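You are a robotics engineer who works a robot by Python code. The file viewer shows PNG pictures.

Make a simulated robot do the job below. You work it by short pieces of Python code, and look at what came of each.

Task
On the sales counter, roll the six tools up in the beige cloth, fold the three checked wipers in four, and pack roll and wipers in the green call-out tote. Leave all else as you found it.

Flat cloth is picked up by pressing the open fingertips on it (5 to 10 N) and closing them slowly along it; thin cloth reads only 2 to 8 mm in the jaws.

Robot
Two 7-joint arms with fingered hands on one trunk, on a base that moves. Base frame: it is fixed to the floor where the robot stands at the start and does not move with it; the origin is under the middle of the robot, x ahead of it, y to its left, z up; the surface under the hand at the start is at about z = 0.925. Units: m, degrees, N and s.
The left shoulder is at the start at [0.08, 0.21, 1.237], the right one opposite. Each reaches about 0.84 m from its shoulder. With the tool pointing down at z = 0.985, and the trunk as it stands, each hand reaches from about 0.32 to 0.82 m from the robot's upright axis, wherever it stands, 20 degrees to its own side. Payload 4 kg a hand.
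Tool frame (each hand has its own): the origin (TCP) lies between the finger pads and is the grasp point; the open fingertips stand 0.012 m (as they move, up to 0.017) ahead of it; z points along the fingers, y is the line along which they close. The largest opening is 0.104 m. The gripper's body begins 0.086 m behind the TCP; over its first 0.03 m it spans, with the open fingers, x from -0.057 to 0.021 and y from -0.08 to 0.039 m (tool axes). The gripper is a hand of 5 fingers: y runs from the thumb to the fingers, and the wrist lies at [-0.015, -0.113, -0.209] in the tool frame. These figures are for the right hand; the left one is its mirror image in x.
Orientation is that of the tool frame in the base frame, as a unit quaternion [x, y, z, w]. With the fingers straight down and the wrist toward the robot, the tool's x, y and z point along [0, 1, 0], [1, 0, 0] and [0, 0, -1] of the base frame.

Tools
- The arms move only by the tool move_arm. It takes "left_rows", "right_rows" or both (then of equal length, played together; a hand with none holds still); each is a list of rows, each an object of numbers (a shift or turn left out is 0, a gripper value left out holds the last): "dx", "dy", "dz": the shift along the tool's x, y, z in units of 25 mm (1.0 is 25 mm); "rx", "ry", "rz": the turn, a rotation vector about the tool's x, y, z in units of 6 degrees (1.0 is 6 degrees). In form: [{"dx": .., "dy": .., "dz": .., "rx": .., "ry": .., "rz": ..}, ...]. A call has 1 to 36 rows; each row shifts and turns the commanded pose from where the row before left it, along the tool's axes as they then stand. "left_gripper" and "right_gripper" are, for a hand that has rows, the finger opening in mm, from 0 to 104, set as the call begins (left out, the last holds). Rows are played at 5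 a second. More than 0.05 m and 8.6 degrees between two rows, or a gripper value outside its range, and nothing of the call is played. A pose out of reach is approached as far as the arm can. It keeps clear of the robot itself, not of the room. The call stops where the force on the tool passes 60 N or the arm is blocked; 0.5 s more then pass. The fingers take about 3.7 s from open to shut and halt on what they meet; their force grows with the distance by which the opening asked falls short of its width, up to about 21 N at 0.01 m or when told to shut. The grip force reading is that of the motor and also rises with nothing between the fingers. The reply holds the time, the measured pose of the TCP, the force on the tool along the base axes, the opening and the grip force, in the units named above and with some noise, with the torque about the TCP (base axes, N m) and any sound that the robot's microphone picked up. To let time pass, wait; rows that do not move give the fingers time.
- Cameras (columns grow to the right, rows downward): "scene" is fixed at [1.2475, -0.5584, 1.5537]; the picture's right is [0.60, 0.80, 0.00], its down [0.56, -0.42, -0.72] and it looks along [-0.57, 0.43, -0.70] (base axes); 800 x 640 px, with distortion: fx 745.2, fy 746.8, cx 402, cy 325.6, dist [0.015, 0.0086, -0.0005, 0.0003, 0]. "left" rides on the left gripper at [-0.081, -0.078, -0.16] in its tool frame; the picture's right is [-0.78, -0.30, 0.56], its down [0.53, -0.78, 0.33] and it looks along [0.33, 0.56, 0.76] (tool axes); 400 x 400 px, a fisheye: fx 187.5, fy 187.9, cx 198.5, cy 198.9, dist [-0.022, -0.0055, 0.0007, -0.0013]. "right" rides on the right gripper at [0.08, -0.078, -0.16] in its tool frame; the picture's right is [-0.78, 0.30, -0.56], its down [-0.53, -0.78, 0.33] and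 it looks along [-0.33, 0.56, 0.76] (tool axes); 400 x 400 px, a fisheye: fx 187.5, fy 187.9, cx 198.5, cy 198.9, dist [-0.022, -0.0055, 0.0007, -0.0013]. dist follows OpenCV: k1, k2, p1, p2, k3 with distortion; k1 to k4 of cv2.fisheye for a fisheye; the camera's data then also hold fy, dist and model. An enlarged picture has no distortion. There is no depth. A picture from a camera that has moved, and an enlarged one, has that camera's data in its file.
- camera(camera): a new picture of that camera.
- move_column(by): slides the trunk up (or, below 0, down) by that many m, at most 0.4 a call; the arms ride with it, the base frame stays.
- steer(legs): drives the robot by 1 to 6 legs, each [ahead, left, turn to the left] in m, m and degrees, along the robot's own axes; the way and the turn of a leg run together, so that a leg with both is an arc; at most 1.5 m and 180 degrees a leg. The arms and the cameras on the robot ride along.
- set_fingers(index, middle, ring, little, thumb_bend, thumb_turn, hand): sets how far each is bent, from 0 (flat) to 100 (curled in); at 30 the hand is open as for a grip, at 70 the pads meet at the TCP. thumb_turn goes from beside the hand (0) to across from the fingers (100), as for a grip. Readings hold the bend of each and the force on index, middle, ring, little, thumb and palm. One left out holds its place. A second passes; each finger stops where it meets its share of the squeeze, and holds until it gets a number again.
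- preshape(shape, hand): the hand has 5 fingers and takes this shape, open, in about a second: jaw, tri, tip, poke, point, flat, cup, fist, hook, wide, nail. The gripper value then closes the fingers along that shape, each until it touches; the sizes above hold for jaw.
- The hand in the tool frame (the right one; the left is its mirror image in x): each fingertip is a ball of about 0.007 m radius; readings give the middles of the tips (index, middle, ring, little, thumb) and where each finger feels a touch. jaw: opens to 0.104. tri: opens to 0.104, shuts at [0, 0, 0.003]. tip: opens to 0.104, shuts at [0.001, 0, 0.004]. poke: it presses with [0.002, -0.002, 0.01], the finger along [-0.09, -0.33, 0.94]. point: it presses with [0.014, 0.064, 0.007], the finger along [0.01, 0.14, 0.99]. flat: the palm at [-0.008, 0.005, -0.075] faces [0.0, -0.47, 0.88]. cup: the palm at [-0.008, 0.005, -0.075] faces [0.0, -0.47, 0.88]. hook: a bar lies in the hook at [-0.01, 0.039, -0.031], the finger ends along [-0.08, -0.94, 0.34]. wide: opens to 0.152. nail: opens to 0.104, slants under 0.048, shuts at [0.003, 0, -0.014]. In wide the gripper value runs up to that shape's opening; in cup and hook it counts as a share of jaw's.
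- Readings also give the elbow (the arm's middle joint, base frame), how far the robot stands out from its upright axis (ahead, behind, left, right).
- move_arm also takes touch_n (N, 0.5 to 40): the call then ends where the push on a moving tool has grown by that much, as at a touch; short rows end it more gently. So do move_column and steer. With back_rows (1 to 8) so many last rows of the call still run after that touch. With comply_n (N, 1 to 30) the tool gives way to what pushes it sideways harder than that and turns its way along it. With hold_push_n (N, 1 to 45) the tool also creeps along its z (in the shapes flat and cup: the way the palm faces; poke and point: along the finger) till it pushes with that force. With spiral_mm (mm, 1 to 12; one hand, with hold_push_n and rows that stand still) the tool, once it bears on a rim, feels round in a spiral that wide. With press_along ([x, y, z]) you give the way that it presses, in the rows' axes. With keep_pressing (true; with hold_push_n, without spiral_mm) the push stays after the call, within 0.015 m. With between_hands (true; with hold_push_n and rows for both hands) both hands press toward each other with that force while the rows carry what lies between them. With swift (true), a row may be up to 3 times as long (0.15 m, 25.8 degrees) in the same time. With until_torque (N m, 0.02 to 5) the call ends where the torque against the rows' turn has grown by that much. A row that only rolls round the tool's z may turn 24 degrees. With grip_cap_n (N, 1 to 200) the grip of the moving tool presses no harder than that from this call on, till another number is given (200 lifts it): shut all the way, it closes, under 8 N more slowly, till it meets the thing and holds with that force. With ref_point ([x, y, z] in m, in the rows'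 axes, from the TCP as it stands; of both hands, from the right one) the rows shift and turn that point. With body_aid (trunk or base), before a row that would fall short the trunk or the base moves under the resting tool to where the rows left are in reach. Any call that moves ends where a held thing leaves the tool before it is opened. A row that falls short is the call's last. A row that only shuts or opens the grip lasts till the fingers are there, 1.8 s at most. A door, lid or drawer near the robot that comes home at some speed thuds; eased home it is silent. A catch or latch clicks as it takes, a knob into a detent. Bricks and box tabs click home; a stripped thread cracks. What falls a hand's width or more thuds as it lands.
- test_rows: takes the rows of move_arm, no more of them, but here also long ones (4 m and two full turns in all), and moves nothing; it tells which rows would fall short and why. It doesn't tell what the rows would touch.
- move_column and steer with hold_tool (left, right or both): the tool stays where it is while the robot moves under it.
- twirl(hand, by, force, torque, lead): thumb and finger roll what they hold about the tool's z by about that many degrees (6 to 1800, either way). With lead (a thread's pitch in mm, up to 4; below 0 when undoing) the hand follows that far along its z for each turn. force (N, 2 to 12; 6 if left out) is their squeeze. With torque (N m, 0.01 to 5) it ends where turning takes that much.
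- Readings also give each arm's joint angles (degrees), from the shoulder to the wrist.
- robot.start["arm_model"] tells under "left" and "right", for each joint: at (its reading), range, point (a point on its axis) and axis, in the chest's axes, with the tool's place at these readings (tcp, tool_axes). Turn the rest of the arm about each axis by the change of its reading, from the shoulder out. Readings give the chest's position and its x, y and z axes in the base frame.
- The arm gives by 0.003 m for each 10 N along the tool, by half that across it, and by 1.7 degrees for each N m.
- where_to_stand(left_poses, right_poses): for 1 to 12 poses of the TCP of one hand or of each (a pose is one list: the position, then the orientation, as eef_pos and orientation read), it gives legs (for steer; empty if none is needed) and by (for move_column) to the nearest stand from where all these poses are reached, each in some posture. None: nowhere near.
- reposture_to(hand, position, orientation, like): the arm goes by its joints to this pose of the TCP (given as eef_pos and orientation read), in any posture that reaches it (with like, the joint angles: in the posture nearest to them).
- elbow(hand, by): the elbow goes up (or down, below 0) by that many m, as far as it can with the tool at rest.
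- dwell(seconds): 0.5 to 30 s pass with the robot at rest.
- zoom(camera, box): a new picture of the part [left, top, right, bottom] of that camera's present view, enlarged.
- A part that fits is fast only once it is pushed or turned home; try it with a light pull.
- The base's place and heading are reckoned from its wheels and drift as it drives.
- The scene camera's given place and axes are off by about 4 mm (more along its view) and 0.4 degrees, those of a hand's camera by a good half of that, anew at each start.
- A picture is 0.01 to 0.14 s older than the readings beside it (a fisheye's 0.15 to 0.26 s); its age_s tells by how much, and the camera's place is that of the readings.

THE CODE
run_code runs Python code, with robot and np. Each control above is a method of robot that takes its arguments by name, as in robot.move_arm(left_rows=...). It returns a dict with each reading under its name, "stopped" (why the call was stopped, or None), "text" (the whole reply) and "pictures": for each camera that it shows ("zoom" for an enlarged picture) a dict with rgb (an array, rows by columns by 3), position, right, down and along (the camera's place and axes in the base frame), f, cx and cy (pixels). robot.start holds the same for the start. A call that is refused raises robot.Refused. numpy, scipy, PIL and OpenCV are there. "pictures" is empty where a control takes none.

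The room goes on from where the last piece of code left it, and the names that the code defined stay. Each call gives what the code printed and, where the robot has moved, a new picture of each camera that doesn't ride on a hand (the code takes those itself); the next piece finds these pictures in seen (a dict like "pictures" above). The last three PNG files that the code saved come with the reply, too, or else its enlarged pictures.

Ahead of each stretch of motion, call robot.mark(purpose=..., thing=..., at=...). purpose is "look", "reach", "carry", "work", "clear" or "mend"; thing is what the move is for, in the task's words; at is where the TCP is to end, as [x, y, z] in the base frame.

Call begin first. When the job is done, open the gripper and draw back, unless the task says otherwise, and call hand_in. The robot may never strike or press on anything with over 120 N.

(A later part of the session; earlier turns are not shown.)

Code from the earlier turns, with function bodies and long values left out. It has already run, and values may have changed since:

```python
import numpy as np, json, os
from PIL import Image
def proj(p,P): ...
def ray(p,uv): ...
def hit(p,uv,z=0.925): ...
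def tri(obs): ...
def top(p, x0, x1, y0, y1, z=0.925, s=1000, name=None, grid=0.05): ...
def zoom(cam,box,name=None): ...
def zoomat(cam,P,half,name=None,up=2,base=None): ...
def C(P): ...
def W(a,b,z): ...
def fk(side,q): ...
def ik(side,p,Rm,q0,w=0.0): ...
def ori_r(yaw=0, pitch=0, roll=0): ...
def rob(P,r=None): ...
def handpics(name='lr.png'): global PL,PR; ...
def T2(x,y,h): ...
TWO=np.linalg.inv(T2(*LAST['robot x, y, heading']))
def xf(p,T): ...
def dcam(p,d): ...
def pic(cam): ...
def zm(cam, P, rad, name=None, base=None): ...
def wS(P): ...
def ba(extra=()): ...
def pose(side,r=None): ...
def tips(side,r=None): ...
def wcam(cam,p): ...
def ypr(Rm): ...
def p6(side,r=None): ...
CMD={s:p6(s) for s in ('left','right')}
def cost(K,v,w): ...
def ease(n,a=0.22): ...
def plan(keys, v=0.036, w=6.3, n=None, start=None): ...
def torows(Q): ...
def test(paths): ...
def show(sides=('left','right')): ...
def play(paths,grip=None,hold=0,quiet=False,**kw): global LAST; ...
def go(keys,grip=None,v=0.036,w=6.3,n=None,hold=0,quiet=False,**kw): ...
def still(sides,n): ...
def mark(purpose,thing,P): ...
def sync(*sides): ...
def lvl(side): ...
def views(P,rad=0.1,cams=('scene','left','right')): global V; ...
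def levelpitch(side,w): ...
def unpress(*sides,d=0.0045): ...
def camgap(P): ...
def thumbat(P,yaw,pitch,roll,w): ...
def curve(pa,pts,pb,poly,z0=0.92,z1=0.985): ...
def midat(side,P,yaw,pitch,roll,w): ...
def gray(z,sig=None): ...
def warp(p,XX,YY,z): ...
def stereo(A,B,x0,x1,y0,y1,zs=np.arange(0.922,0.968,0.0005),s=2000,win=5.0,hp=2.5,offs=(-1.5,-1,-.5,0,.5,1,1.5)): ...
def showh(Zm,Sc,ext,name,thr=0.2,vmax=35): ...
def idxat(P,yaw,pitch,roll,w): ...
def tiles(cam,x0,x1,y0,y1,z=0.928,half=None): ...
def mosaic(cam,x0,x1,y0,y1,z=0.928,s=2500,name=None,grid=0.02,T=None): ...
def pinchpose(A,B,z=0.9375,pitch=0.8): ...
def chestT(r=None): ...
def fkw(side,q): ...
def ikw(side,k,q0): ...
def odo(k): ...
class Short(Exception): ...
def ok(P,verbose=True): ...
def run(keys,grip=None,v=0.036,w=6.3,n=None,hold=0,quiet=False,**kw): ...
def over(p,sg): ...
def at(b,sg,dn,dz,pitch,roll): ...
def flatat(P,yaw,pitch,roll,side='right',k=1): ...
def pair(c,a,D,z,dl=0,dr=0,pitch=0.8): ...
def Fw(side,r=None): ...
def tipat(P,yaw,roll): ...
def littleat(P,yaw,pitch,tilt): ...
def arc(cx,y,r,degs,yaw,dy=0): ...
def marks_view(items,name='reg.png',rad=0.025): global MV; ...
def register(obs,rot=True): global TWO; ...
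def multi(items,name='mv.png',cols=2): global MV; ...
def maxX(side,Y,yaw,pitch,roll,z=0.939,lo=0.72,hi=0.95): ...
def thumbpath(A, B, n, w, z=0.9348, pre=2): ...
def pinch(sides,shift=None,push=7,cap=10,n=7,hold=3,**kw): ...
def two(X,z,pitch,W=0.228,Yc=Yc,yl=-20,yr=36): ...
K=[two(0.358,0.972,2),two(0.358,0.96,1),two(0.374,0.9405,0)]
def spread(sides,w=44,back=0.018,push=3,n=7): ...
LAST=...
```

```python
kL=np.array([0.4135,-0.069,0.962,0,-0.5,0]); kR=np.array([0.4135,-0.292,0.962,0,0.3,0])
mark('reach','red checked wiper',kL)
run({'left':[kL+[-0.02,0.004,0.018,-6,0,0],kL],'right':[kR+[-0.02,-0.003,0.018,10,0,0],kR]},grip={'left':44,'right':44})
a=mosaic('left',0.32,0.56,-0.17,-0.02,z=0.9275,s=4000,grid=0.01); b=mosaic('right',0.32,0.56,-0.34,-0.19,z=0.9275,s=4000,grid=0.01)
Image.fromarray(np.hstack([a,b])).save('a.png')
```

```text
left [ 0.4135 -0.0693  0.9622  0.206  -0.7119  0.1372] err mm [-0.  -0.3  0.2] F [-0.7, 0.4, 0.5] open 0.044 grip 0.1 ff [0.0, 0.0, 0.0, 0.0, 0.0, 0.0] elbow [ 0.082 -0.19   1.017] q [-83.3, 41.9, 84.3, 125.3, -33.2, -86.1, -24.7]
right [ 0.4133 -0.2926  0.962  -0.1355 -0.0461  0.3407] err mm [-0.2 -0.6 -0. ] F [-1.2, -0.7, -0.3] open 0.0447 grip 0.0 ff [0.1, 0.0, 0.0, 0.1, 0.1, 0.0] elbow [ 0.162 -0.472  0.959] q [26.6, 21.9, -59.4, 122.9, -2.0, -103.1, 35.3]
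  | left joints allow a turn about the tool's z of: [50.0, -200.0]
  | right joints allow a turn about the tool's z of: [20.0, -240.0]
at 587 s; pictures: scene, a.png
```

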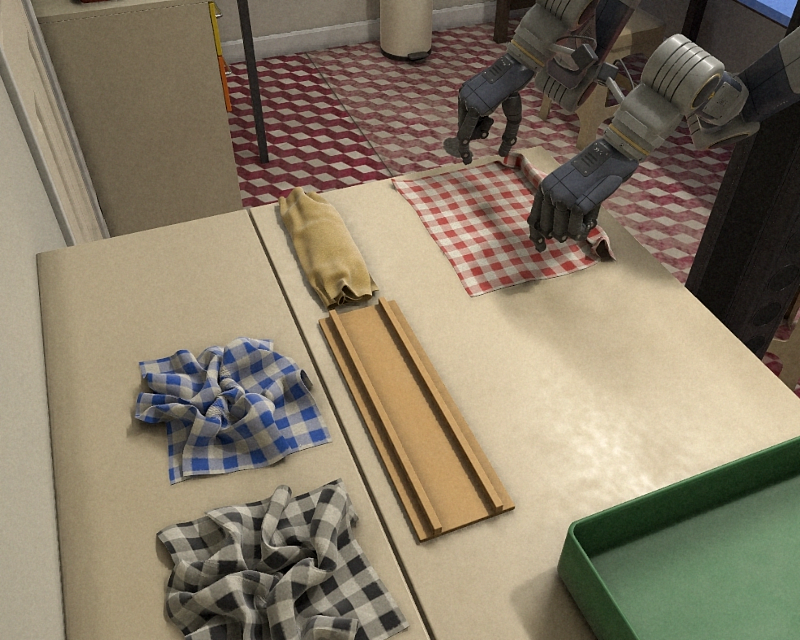

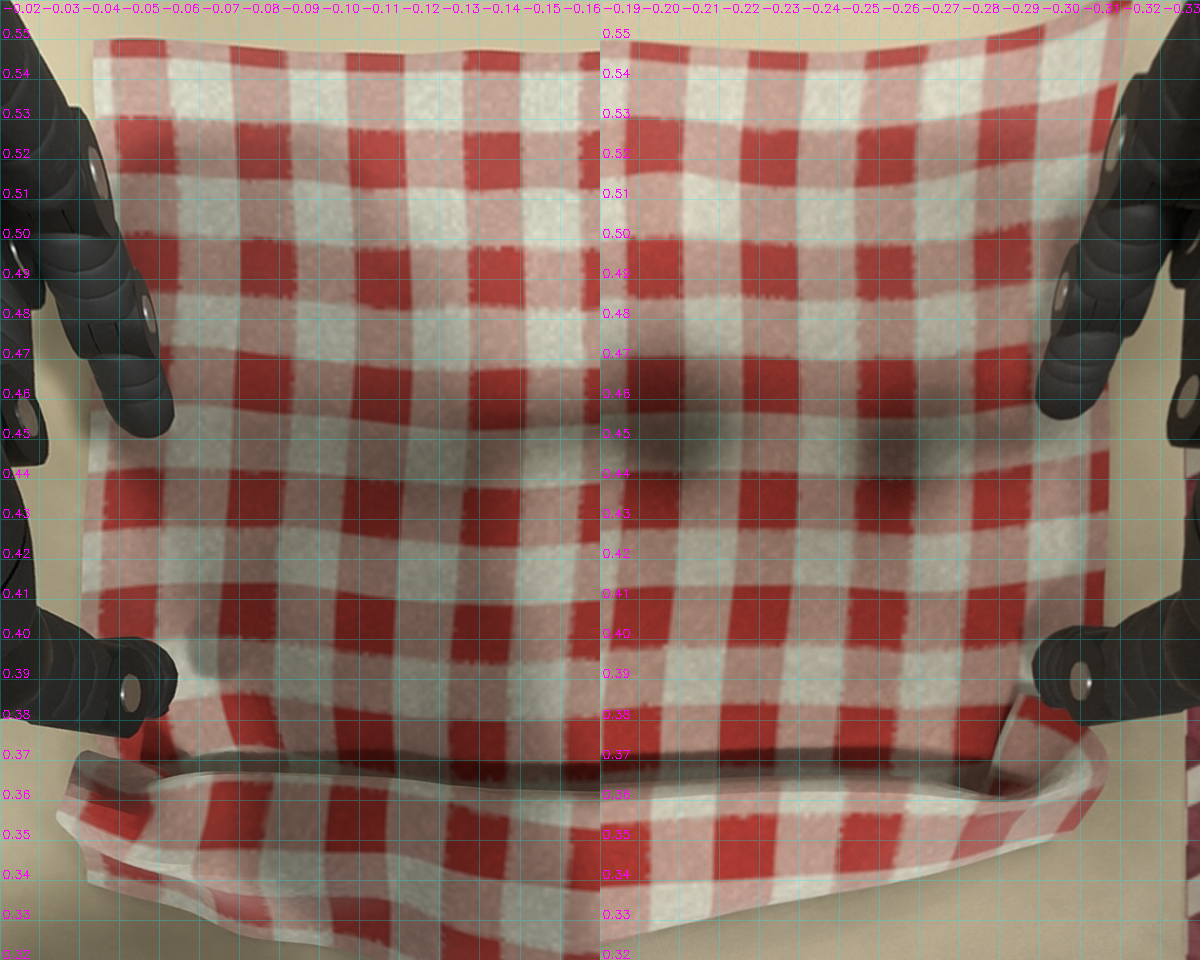

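```python
kL=np.array([0.414,-0.069,0.9405,0,-0.5,0]); kR=np.array([0.414,-0.278,0.9405,0,0.3,0])
mark('reach','red checked wiper',kL)
run({'left':[kL+[0.002,0,0.01,0,0,0],kL+[0.002,0,0.004,0,0,0],kL],'right':[kR+[0.011,0,0.014,0,0,0],kR+[0.009,0,0.003,0,0,0],kR]},n=6,quiet=True)
play(still(['left','right'],4),hold_push_n=8)
multi([('left',(0.41,-0.069,0.93),0.055),('right',(0.41,-0.28,0.93),0.055),('right',(0.41,-0.069,0.935),0.055),('left',(0.41,-0.28,0.935),0.055)])
```

```text
left [ 0.4134 -0.0687  0.9374  0.2056 -0.1587  0.3259] err mm [-0.6  0.3 -3.1] F [-1.3, 0.8, 8.1] open 0.0447 grip 0.0 ff [0.1, 0.1, 0.1, 0.0, 0.0, 0.0] elbow [ 0.064 -0.177  1.006] q [-88.4, 38.3, 91.0, 123.6, -28.9, -81.0, -22.4]
right [ 0.4134 -0.2781  0.9368 -0.1359  0.0675  0.356 ] err mm [-0.6 -0.1 -3.7] F [0.5, 0.5, 9.5] open 0.0451 grip 0.0 ff [0.6, 0.1, 0.1, 0.0, 0.1, 0.1] elbow [ 0.145 -0.466  0.954] q [27.8, 18.2, -63.3, 119.6, -5.7, -97.7, 36.6]
  | right_touch: [[0.0028, 0.0324, 0.0122], -, -, -, -]
  | left joints allow a turn about the tool's z of: [60.0, -200.0]
  | right joints allow a turn about the tool's z of: [30.0, -240.0]
at 590 s; pictures: scene, mv.png
```

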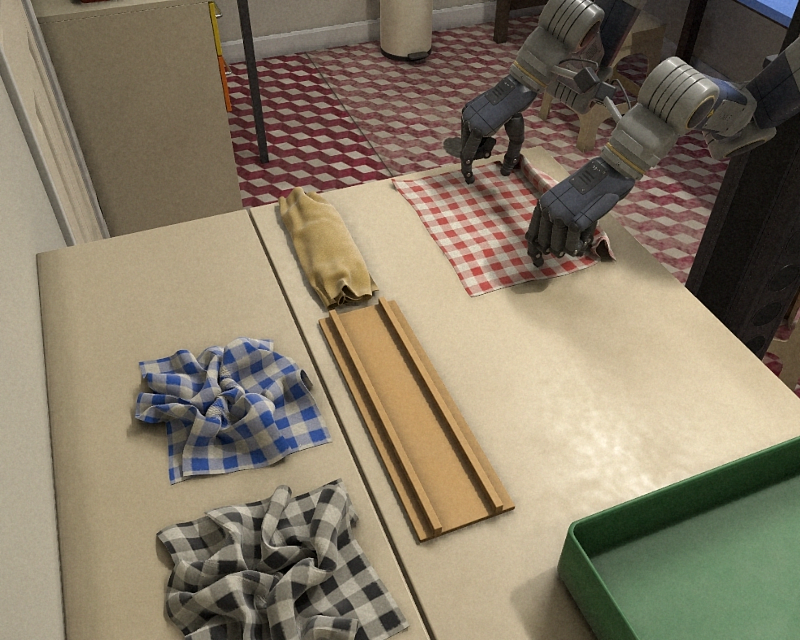

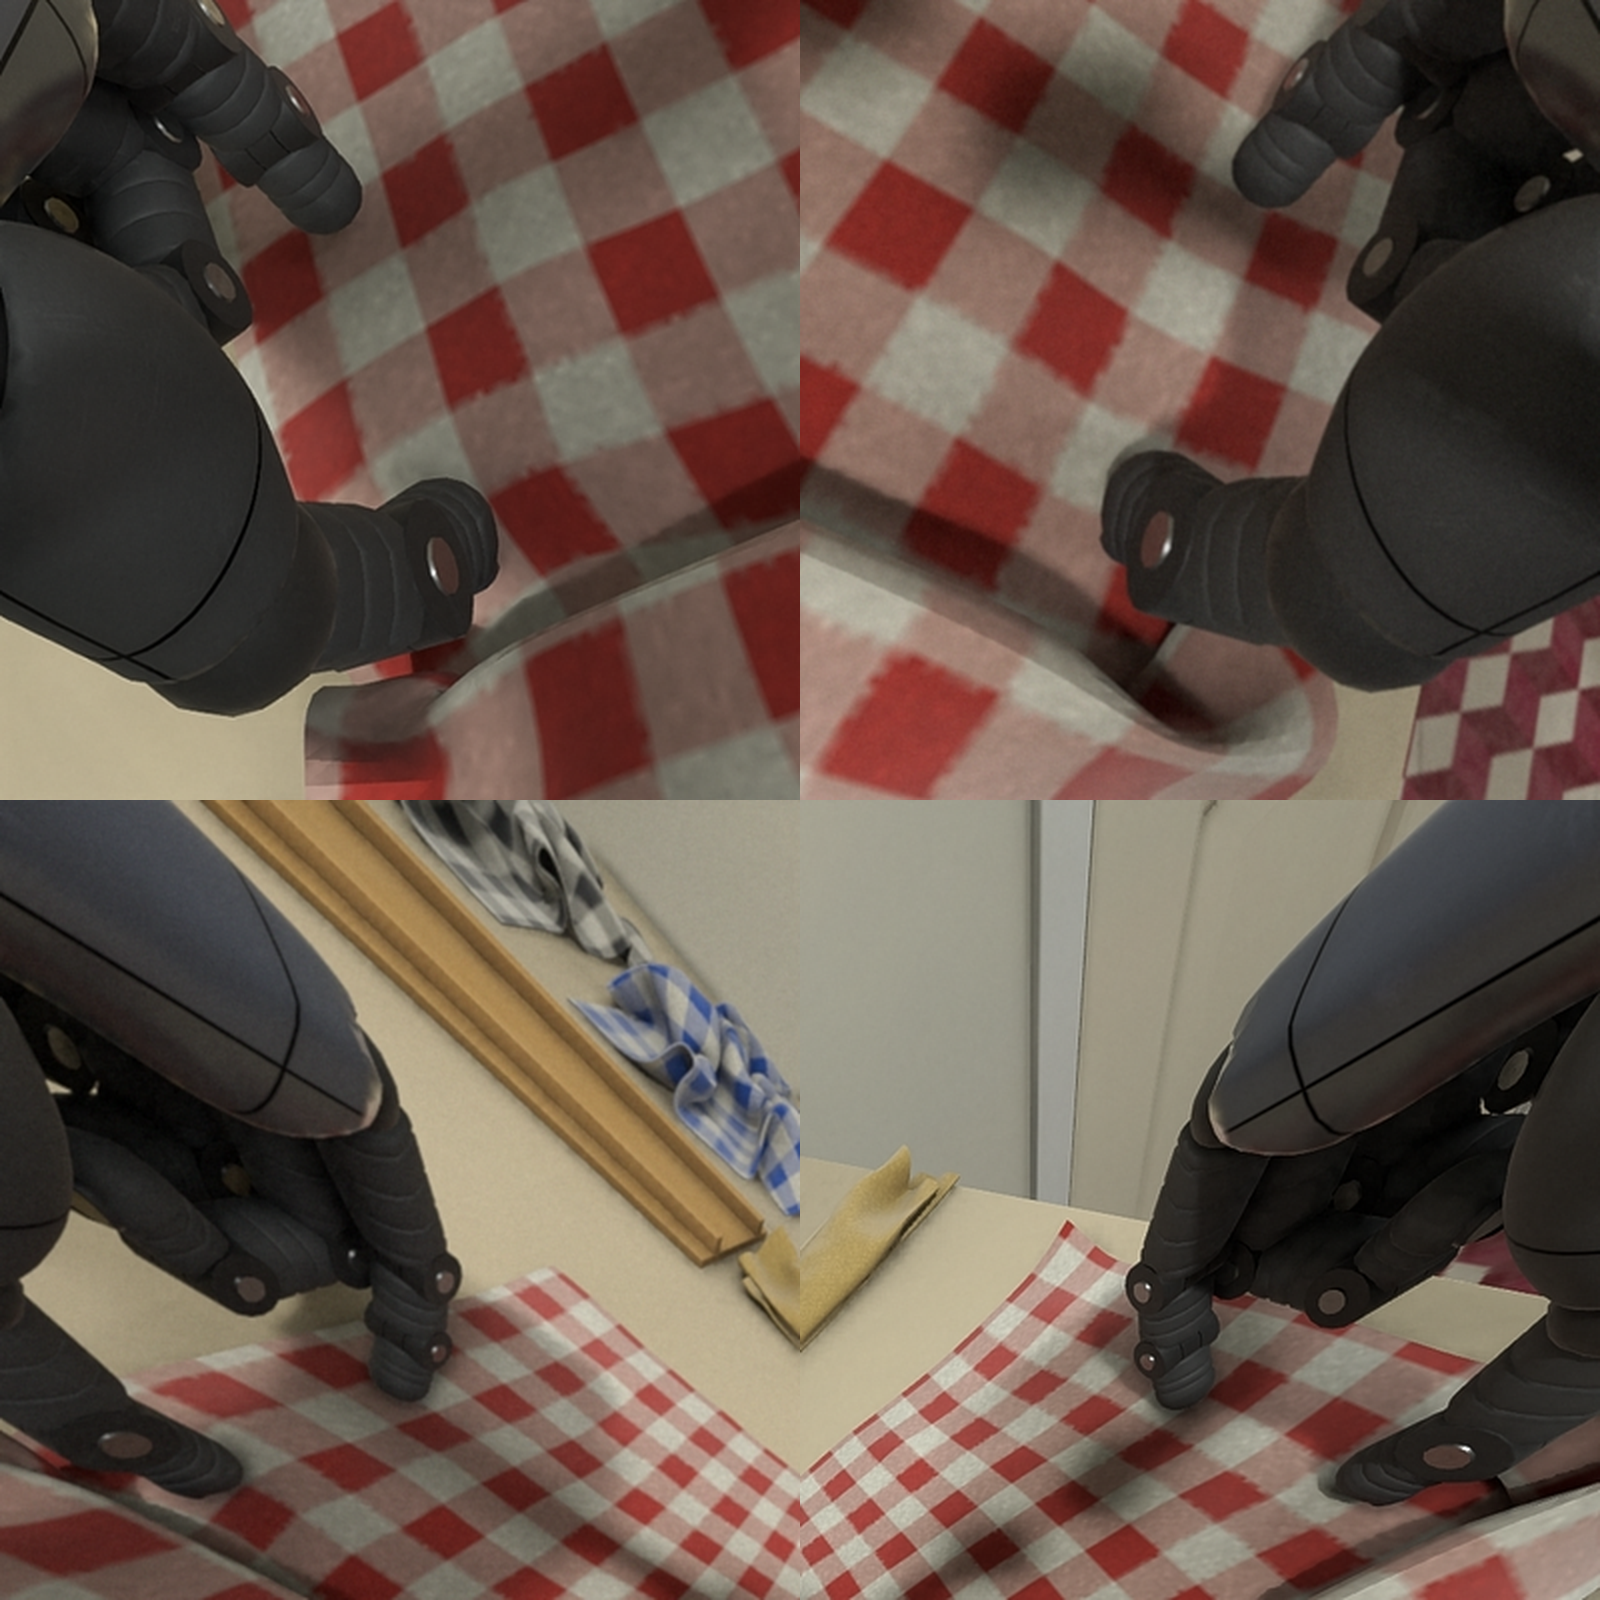

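```python
def share(s):
    R_=ori_r(*p6(s)[3:]); M=R_.T@TWO[:3,:3]@np.array(LAST[s+'_moment']); F=R_.T@Fw(s)
    t=tips(s); print(s,'load at tool y',round((M[0]+0.011*F[1])/F[2],4),'F',np.round(F,1),'tip z',t[0,2].round(4),t[4,2].round(4),'xy',t[0,:2].round(4),t[4,:2].round(4))
share('left'); share('right')
```

```text
left load at tool y 0.0141 F [-1.5 -0.4 -8.1] tip z 0.9334 0.9346 xy [ 0.4418 -0.0689] [ 0.3829 -0.0689]
right load at tool y -0.0339 F [ 0.5 -0.6 -9.5] tip z 0.933 0.9337 xy [ 0.442  -0.2784] [ 0.383  -0.2777]
at 590 s; pictures: none, as the robot has not moved
```

```python
unpress('left','right',d=0.002); CMD['left'][3:]=[0,-0.3,0]; CMD['right'][3:]=[0,0.1,0]
mark('work','red checked wiper',CMD['left'])
pinch(['left','right'],push=8,n=8,hold=3)
multi([('left',(0.41,-0.08,0.93),0.06),('right',(0.41,-0.27,0.93),0.06),('scene',(0.42,-0.175,0.93),0.13),('left',(0.41,-0.26,0.935),0.07)])
```

```text
left [ 0.413  -0.0687  0.9379  0.2062 -0.386   0.2959] err mm [-0.4 -0.   2.5] F [-0.8, 2.1, 7.9] open 0.0 grip 9.2 ff [0.0, 0.0, 0.0, 0.0, 0.0, 0.0] elbow [ 0.066 -0.178  1.007] q [-87.8, 38.5, 90.5, 123.6, -29.2, -81.6, -22.5]
right [ 0.4138 -0.2787  0.9376 -0.1362  0.181   0.3714] err mm [ 0.4 -0.6  2.8] F [-0.9, 1.1, 8.2] open 0.0 grip 10.1 ff [0.0, 0.0, 0.0, 0.0, 0.0, 0.1] elbow [ 0.145 -0.466  0.953] q [27.8, 18.3, -63.3, 119.7, -5.8, -97.7, 36.5]
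  | left joints allow a turn about the tool's z of: [60.0, -200.0]
  | right joints allow a turn about the tool's z of: [30.0, -240.0]
at 595 s; pictures: scene, mv.png
```

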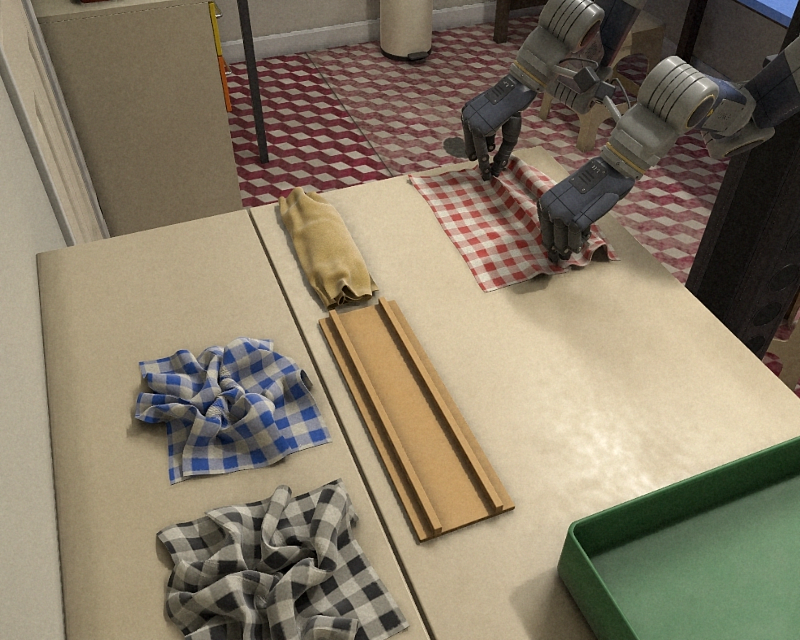

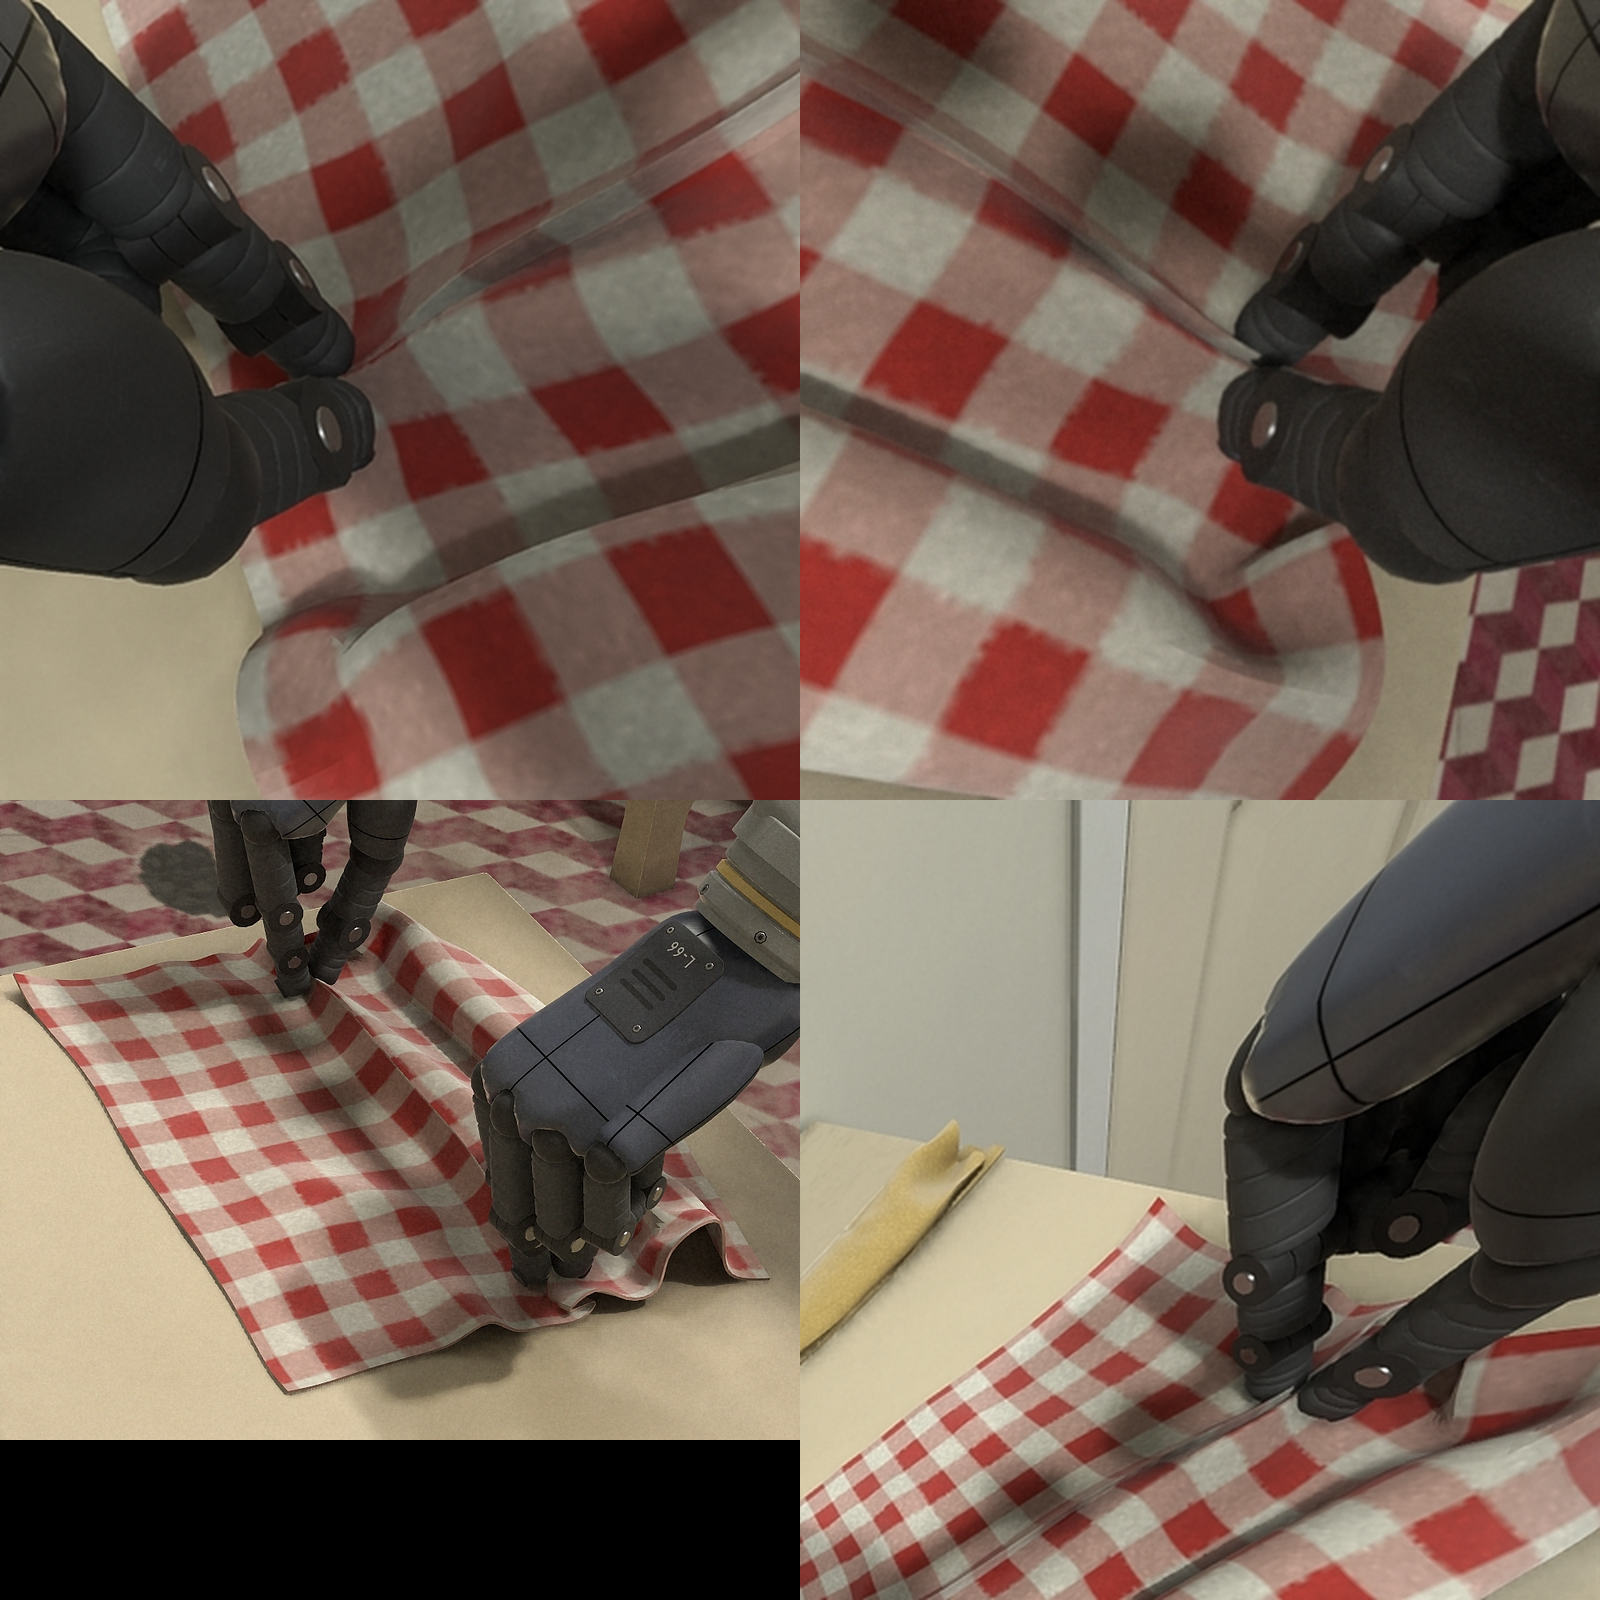

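```python
unpress('left','right',d=0.002)
kL=np.array([0.43,-0.068,1.075,0,0,0]); kR=np.array([0.43,-0.279,1.075,0,0,0])
mark('work','red checked wiper',kL)
run({'left':[kL+[-0.014,0,-0.10,0,0,0],kL],'right':[kR+[-0.014,0,-0.10,0,0,0],kR]},v=0.02)
multi([('left',(0.43,-0.22,1.0),0.13),('right',(0.43,-0.13,1.0),0.13),('scene',(0.43,-0.175,1.0),0.13),('scene',(0.43,-0.05,1.0),0.08)])
```

```text
left [ 0.4312 -0.0678  1.0738  0.2049 -0.4546 -0.0601] err mm [ 1.2  0.2 -1.2] F [1.0, 0.9, 0.1] open 0.0 grip 9.8 ff [0.0, 0.1, 0.1, 0.0, 0.1, 0.0] elbow [ 0.178 -0.227  1.084] q [-63.6, 60.5, 57.9, 123.6, -51.6, -102.6, -34.0]
right [ 0.4306 -0.2781  1.0736 -0.1358 -0.0982 -0.1289] err mm [ 0.6  0.9 -1.4] F [0.7, -0.5, 0.0] open 0.0 grip 10.0 ff [0.0, 0.1, 0.1, 0.0, 0.0, 0.0] elbow [ 0.318 -0.535  1.107] q [23.6, 65.4, -61.8, 119.5, 37.5, -115.5, 64.2]
  | left joints allow a turn about the tool's z of: [50.0, -150.0]
  | right joints allow a turn about the tool's z of: [100.0, -230.0]
at 597 s; pictures: scene, mv.png
```

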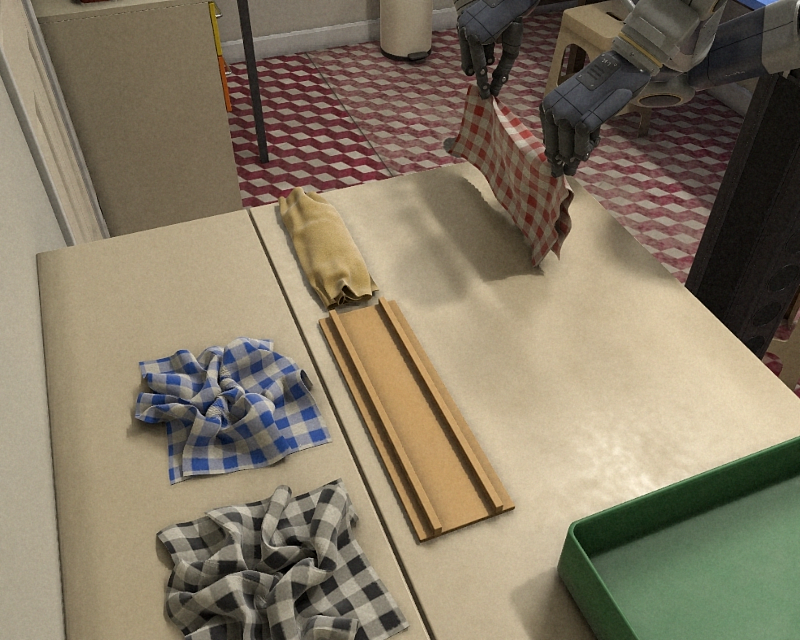

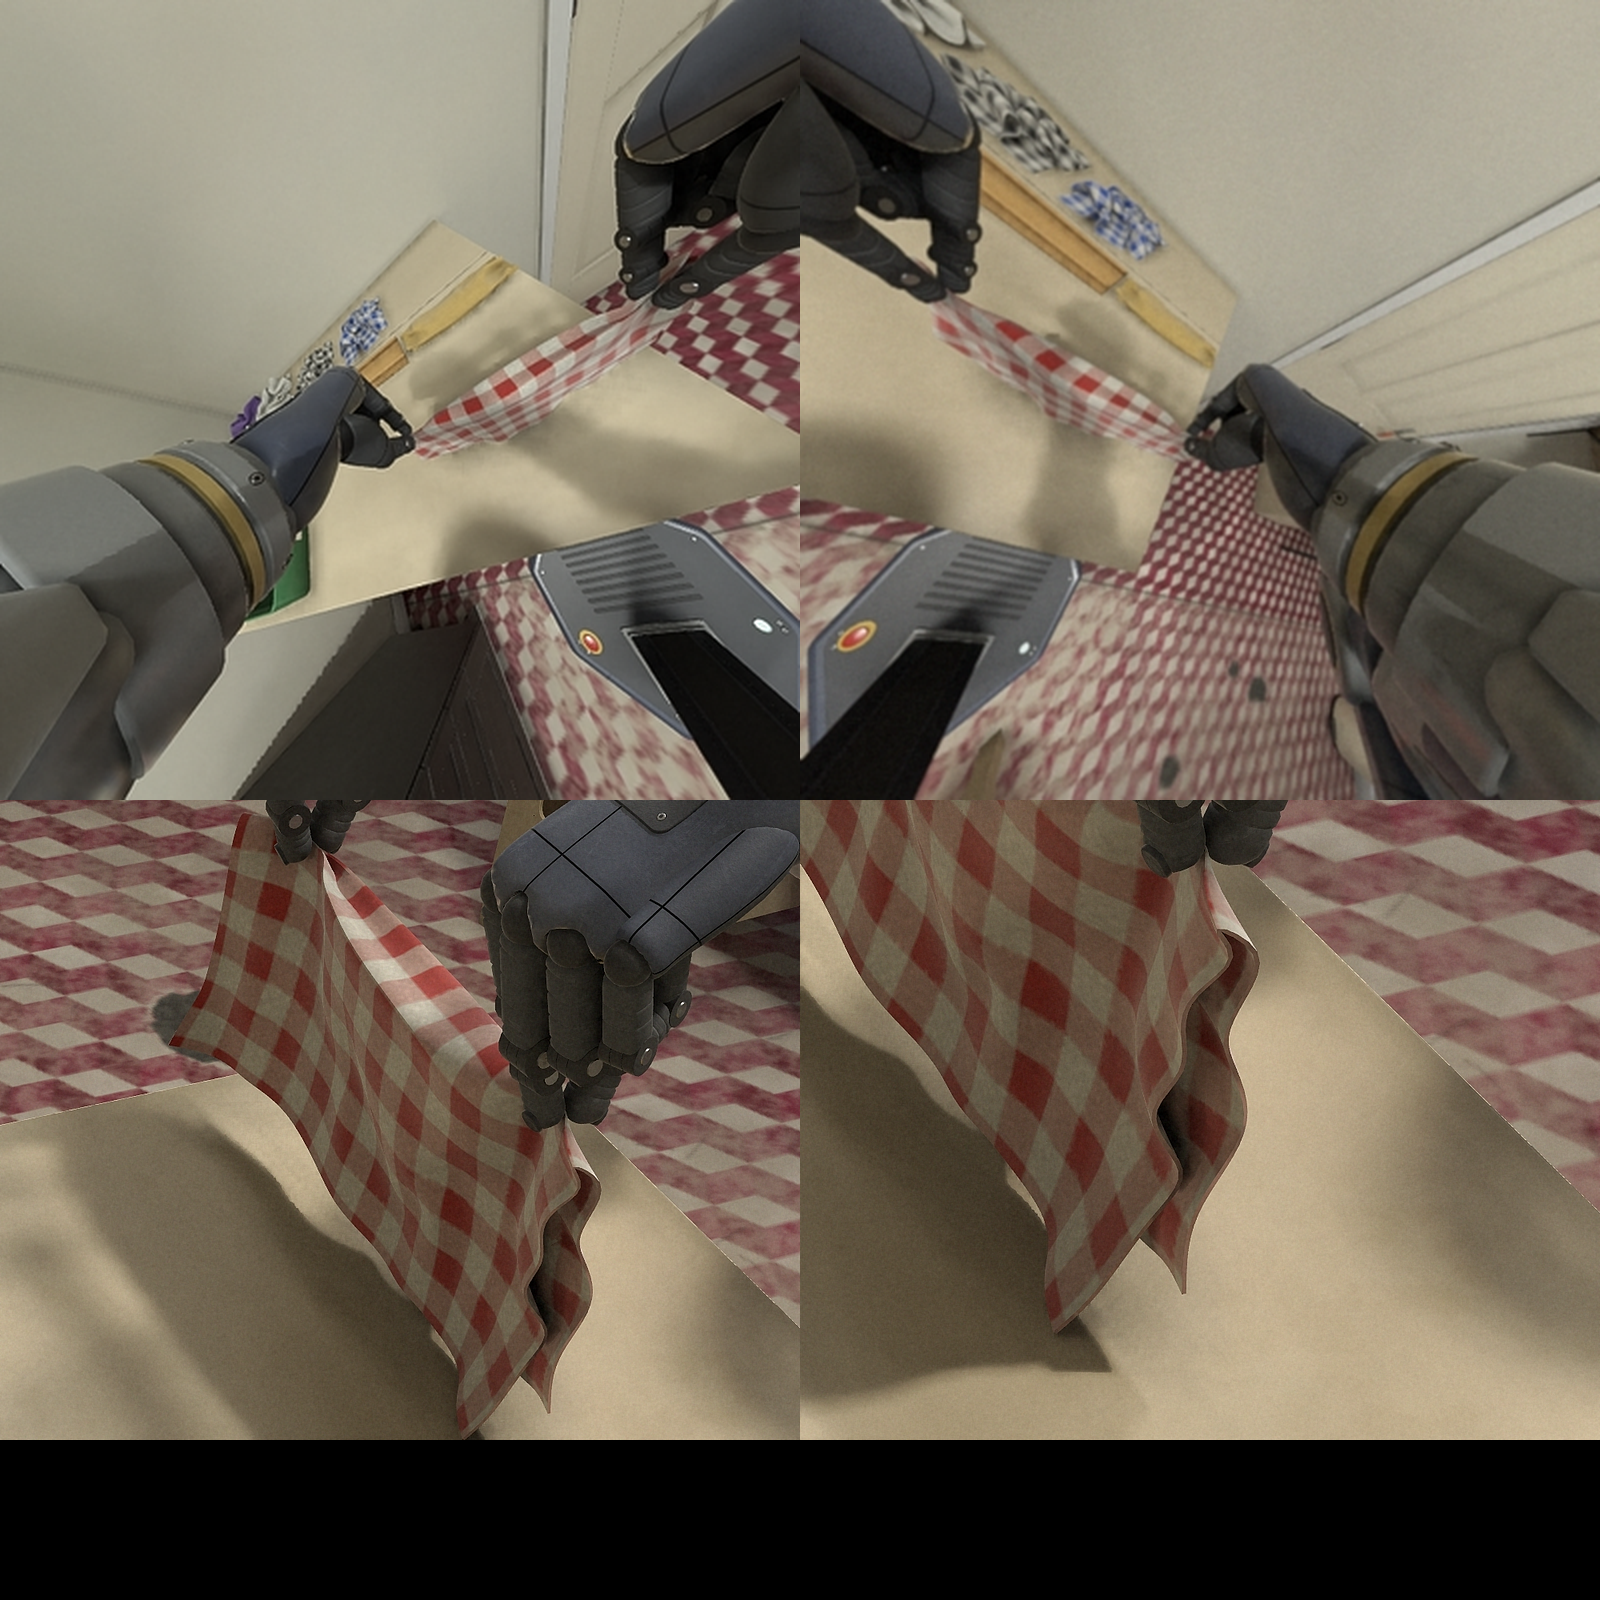

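```python
print([(j['range']) for j in robot.start['arm_model']['left']['joints']] if 'joints' in robot.start['arm_model']['left'] else robot.start['arm_model']['left'])
for xl in (0.40,0.43,0.46):
    KL=[[xl+0.13,-0.068,1.075,0,15,0],[xl,-0.068,0.95,0,15,0],[xl+0.05,-0.10,1.0,-45,5,0],[xl+0.118,-0.18,0.94,-90,0,0],[xl+0.118,-0.18,1.08,-90,0,0],[xl+0.118,-0.31,0.95,-90,0,0]]
    KR=[[xl+0.13,-0.279,1.075,0,15,0],[xl,-0.279,0.95,0,15,0],[xl,-0.26,1.0,45,5,0],[xl+0.02,-0.18,0.94,90,0,0],[xl+0.02,-0.18,1.08,90,0,0],[xl+0.02,-0.31,0.95,90,0,0]]
    P=plan({'left':KL,'right':KR}); print(xl,ok(P),camgap(P).min())
```

```text
{'at': [-50.19, 56.41, 40.54, 97.3, -40.61, -97.95, -10.08], 'range': [[-107.0, 107.0], [-66.0, 124.0], [-147.0, 147.0], [2.0, 147.0], [-164.0, 164.0], [-115.0, 115.0], [-172.0, 172.0]], 'point': [[0.0771, 0.2116, 0.07], [0.0773, 0.2115, 0.0], [0.1254, 0.1539, -0.0496], [0.2223, 0.0175, -0.178], [0.2763, 0.0467, -0.1016], [0.4176, 0.0824, 0.0412], [0.4599, 0.0822, -0.0146]], 'axis': [[-0.0022, 0.0012, 1.0], [-0.7681, -0.6403, -0.0009], [-0.5346, 0.6406, 0.5512], [-0.3547, -0.7621, 0.5416], [-0.6929, -0.1747, -0.6996], [0.1394, -0.9844, 0.1078], [-0.6048, 0.0015, 0.7964]], 'slides': [False, False, False, False, False, False, False], 'tcp': [0.5319, 0.0669, -0.1676], 'tool_axes': [[0.0, 1.0, -0.002], [1.0, 0.0, 0.0038], [0.0038, -0.002, -1.0]]}
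0.4 True 0.05
0.43 True 0.05
0.46 True 0.05
at 598 s; pictures: scene
```

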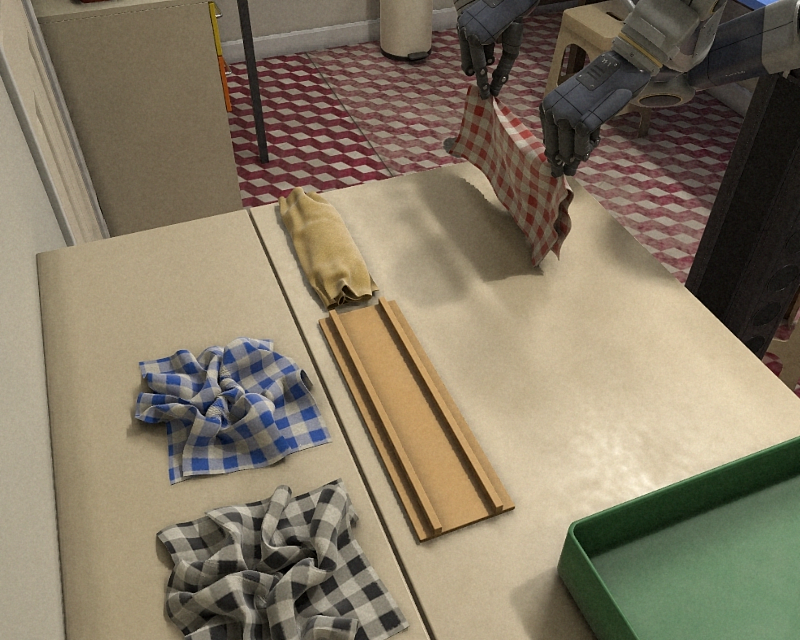

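```python
def hold2(X,z,pitch,YL=-0.068,YR=-0.279): return np.array([X,YL,z,0,pitch,0]),np.array([X,YR,z,0,pitch,0])
K=[hold2(0.53,1.085,8),hold2(0.592,1.072,16),hold2(0.565,1.035,20),hold2(0.51,0.98,24),hold2(0.468,0.948,25)]
mark('work','red checked wiper',K[-1][0])
run({'left':[k[0] for k in K],'right':[k[1] for k in K]},v=0.022)
multi([('left',(0.52,-0.22,0.94),0.13),('right',(0.52,-0.13,0.94),0.13),('scene',(0.52,-0.175,0.94),0.14),('scene',(0.53,-0.05,0.94),0.08)])
```

```text
left [ 0.469  -0.0681  0.9459  0.161  24.6358 -0.3519] err mm [ 1.  -0.1 -2.1] F [0.4, 1.5, 1.6] open 0.0 grip 10.4 ff [0.1, 0.0, 0.0, 0.0, 0.1, 0.0] elbow [ 0.009 -0.158  1.002] q [-106.6, 35.4, 112.9, 121.9, -9.1, -46.3, -26.6]
right [ 0.4684 -0.2784  0.9463  0.0019 24.951  -0.1541] err mm [ 0.4  0.6 -1.7] F [-1.2, -0.8, -0.2] open 0.0 grip 9.7 ff [0.0, 0.0, 0.0, 0.0, 0.0, 0.1] elbow [ 0.22  -0.583  1.04 ] q [45.8, 46.6, -108.6, 117.7, -16.5, -81.5, 77.5]
  | left joints allow a turn about the tool's z of: [60.0, -30.0]
  | right joints allow a turn about the tool's z of: [60.0, -70.0]
at 602 s; pictures: scene, mv.png
```

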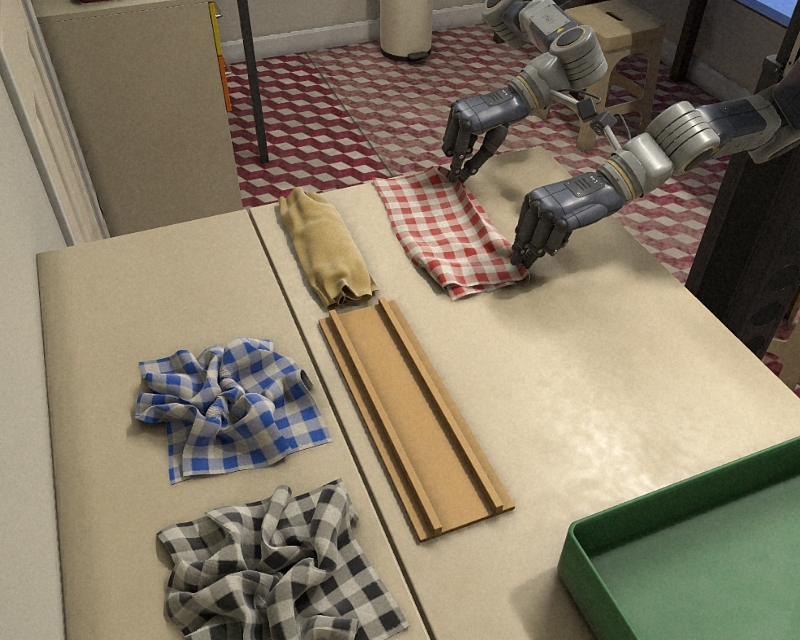

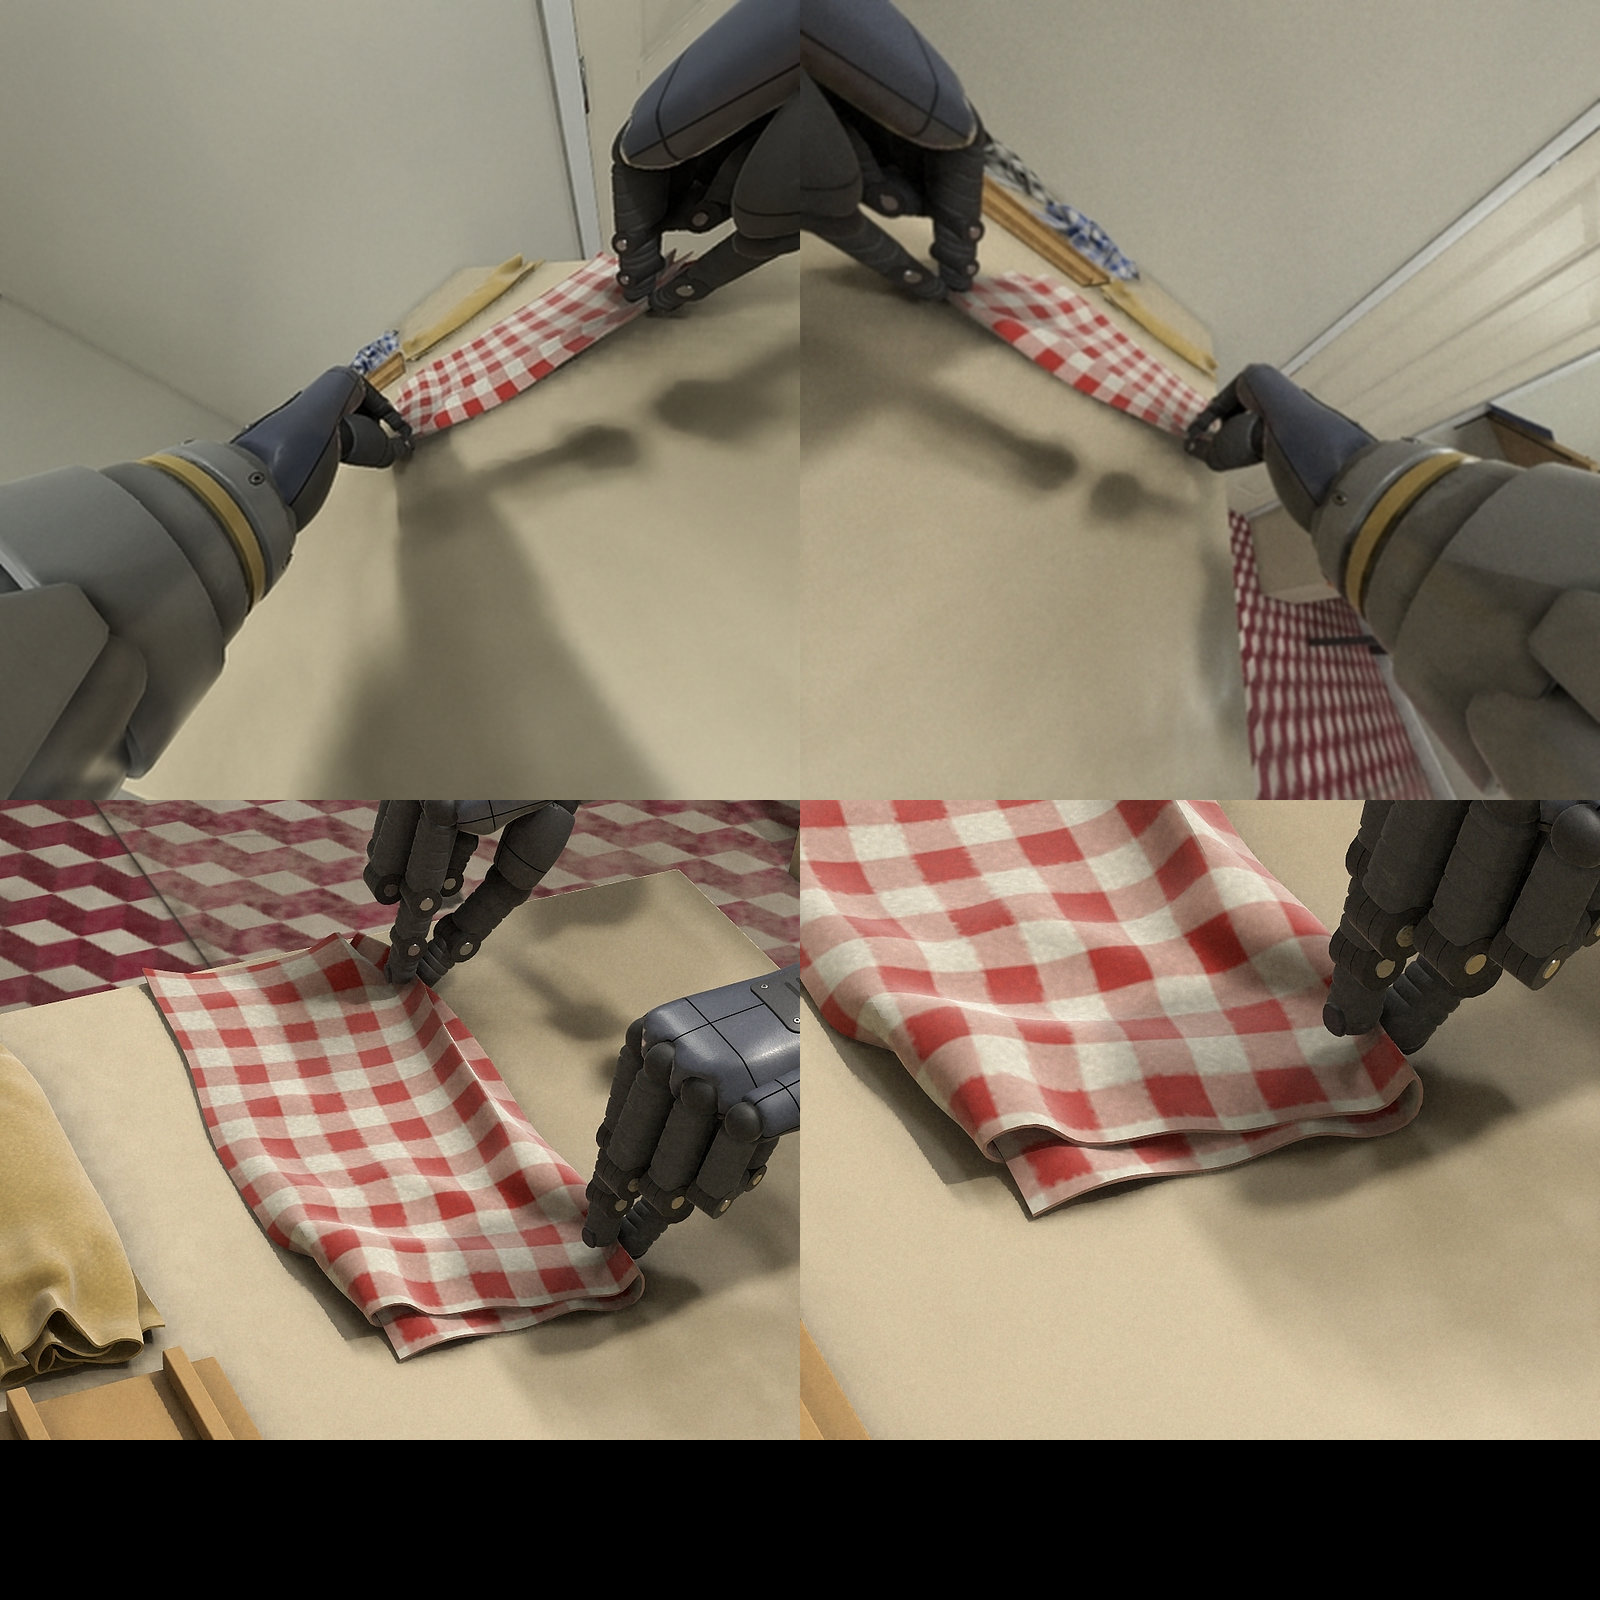

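```python
K=[hold2(0.52,1.0,18),hold2(0.585,1.078,12)]
mark('mend','red checked wiper',K[-1][0])
run({'left':[k[0] for k in K],'right':[k[1] for k in K]},v=0.024)
multi([('scene',(0.585,-0.175,1.0),0.13),('scene',(0.585,-0.05,1.0),0.08),('right',(0.585,-0.1,0.99),0.1),('left',(0.585,-0.22,0.99),0.1)])
```

```text
left [ 0.5864 -0.0668  1.0759  0.0301 11.9455 -0.1398] err mm [ 1.4  1.2 -2.1] F [1.4, 3.4, -1.2] open 0.0 grip 10.0 ff [0.0, 0.0, 0.0, 0.0, 0.1, 0.0] elbow [ 0.227 -0.218  1.11 ] q [-53.0, 66.0, 63.5, 100.1, -41.1, -76.6, -31.7]
right [ 0.5851 -0.2782  1.0767  0.0301 11.9455 -0.1398] err mm [ 0.1  0.8 -1.3] F [-1.3, -0.2, -1.3] open 0.0 grip 10.1 ff [0.1, 0.0, 0.0, 0.1, 0.0, 0.0] elbow [ 0.324 -0.544  1.13 ] q [24.4, 69.9, -66.5, 96.7, 28.2, -88.1, 54.8]
  | left joints allow a turn about the tool's z of: [170.0, -170.0]
  | right joints allow a turn about the tool's z of: [140.0, -160.0]
at 605 s; pictures: scene, mv.png
```

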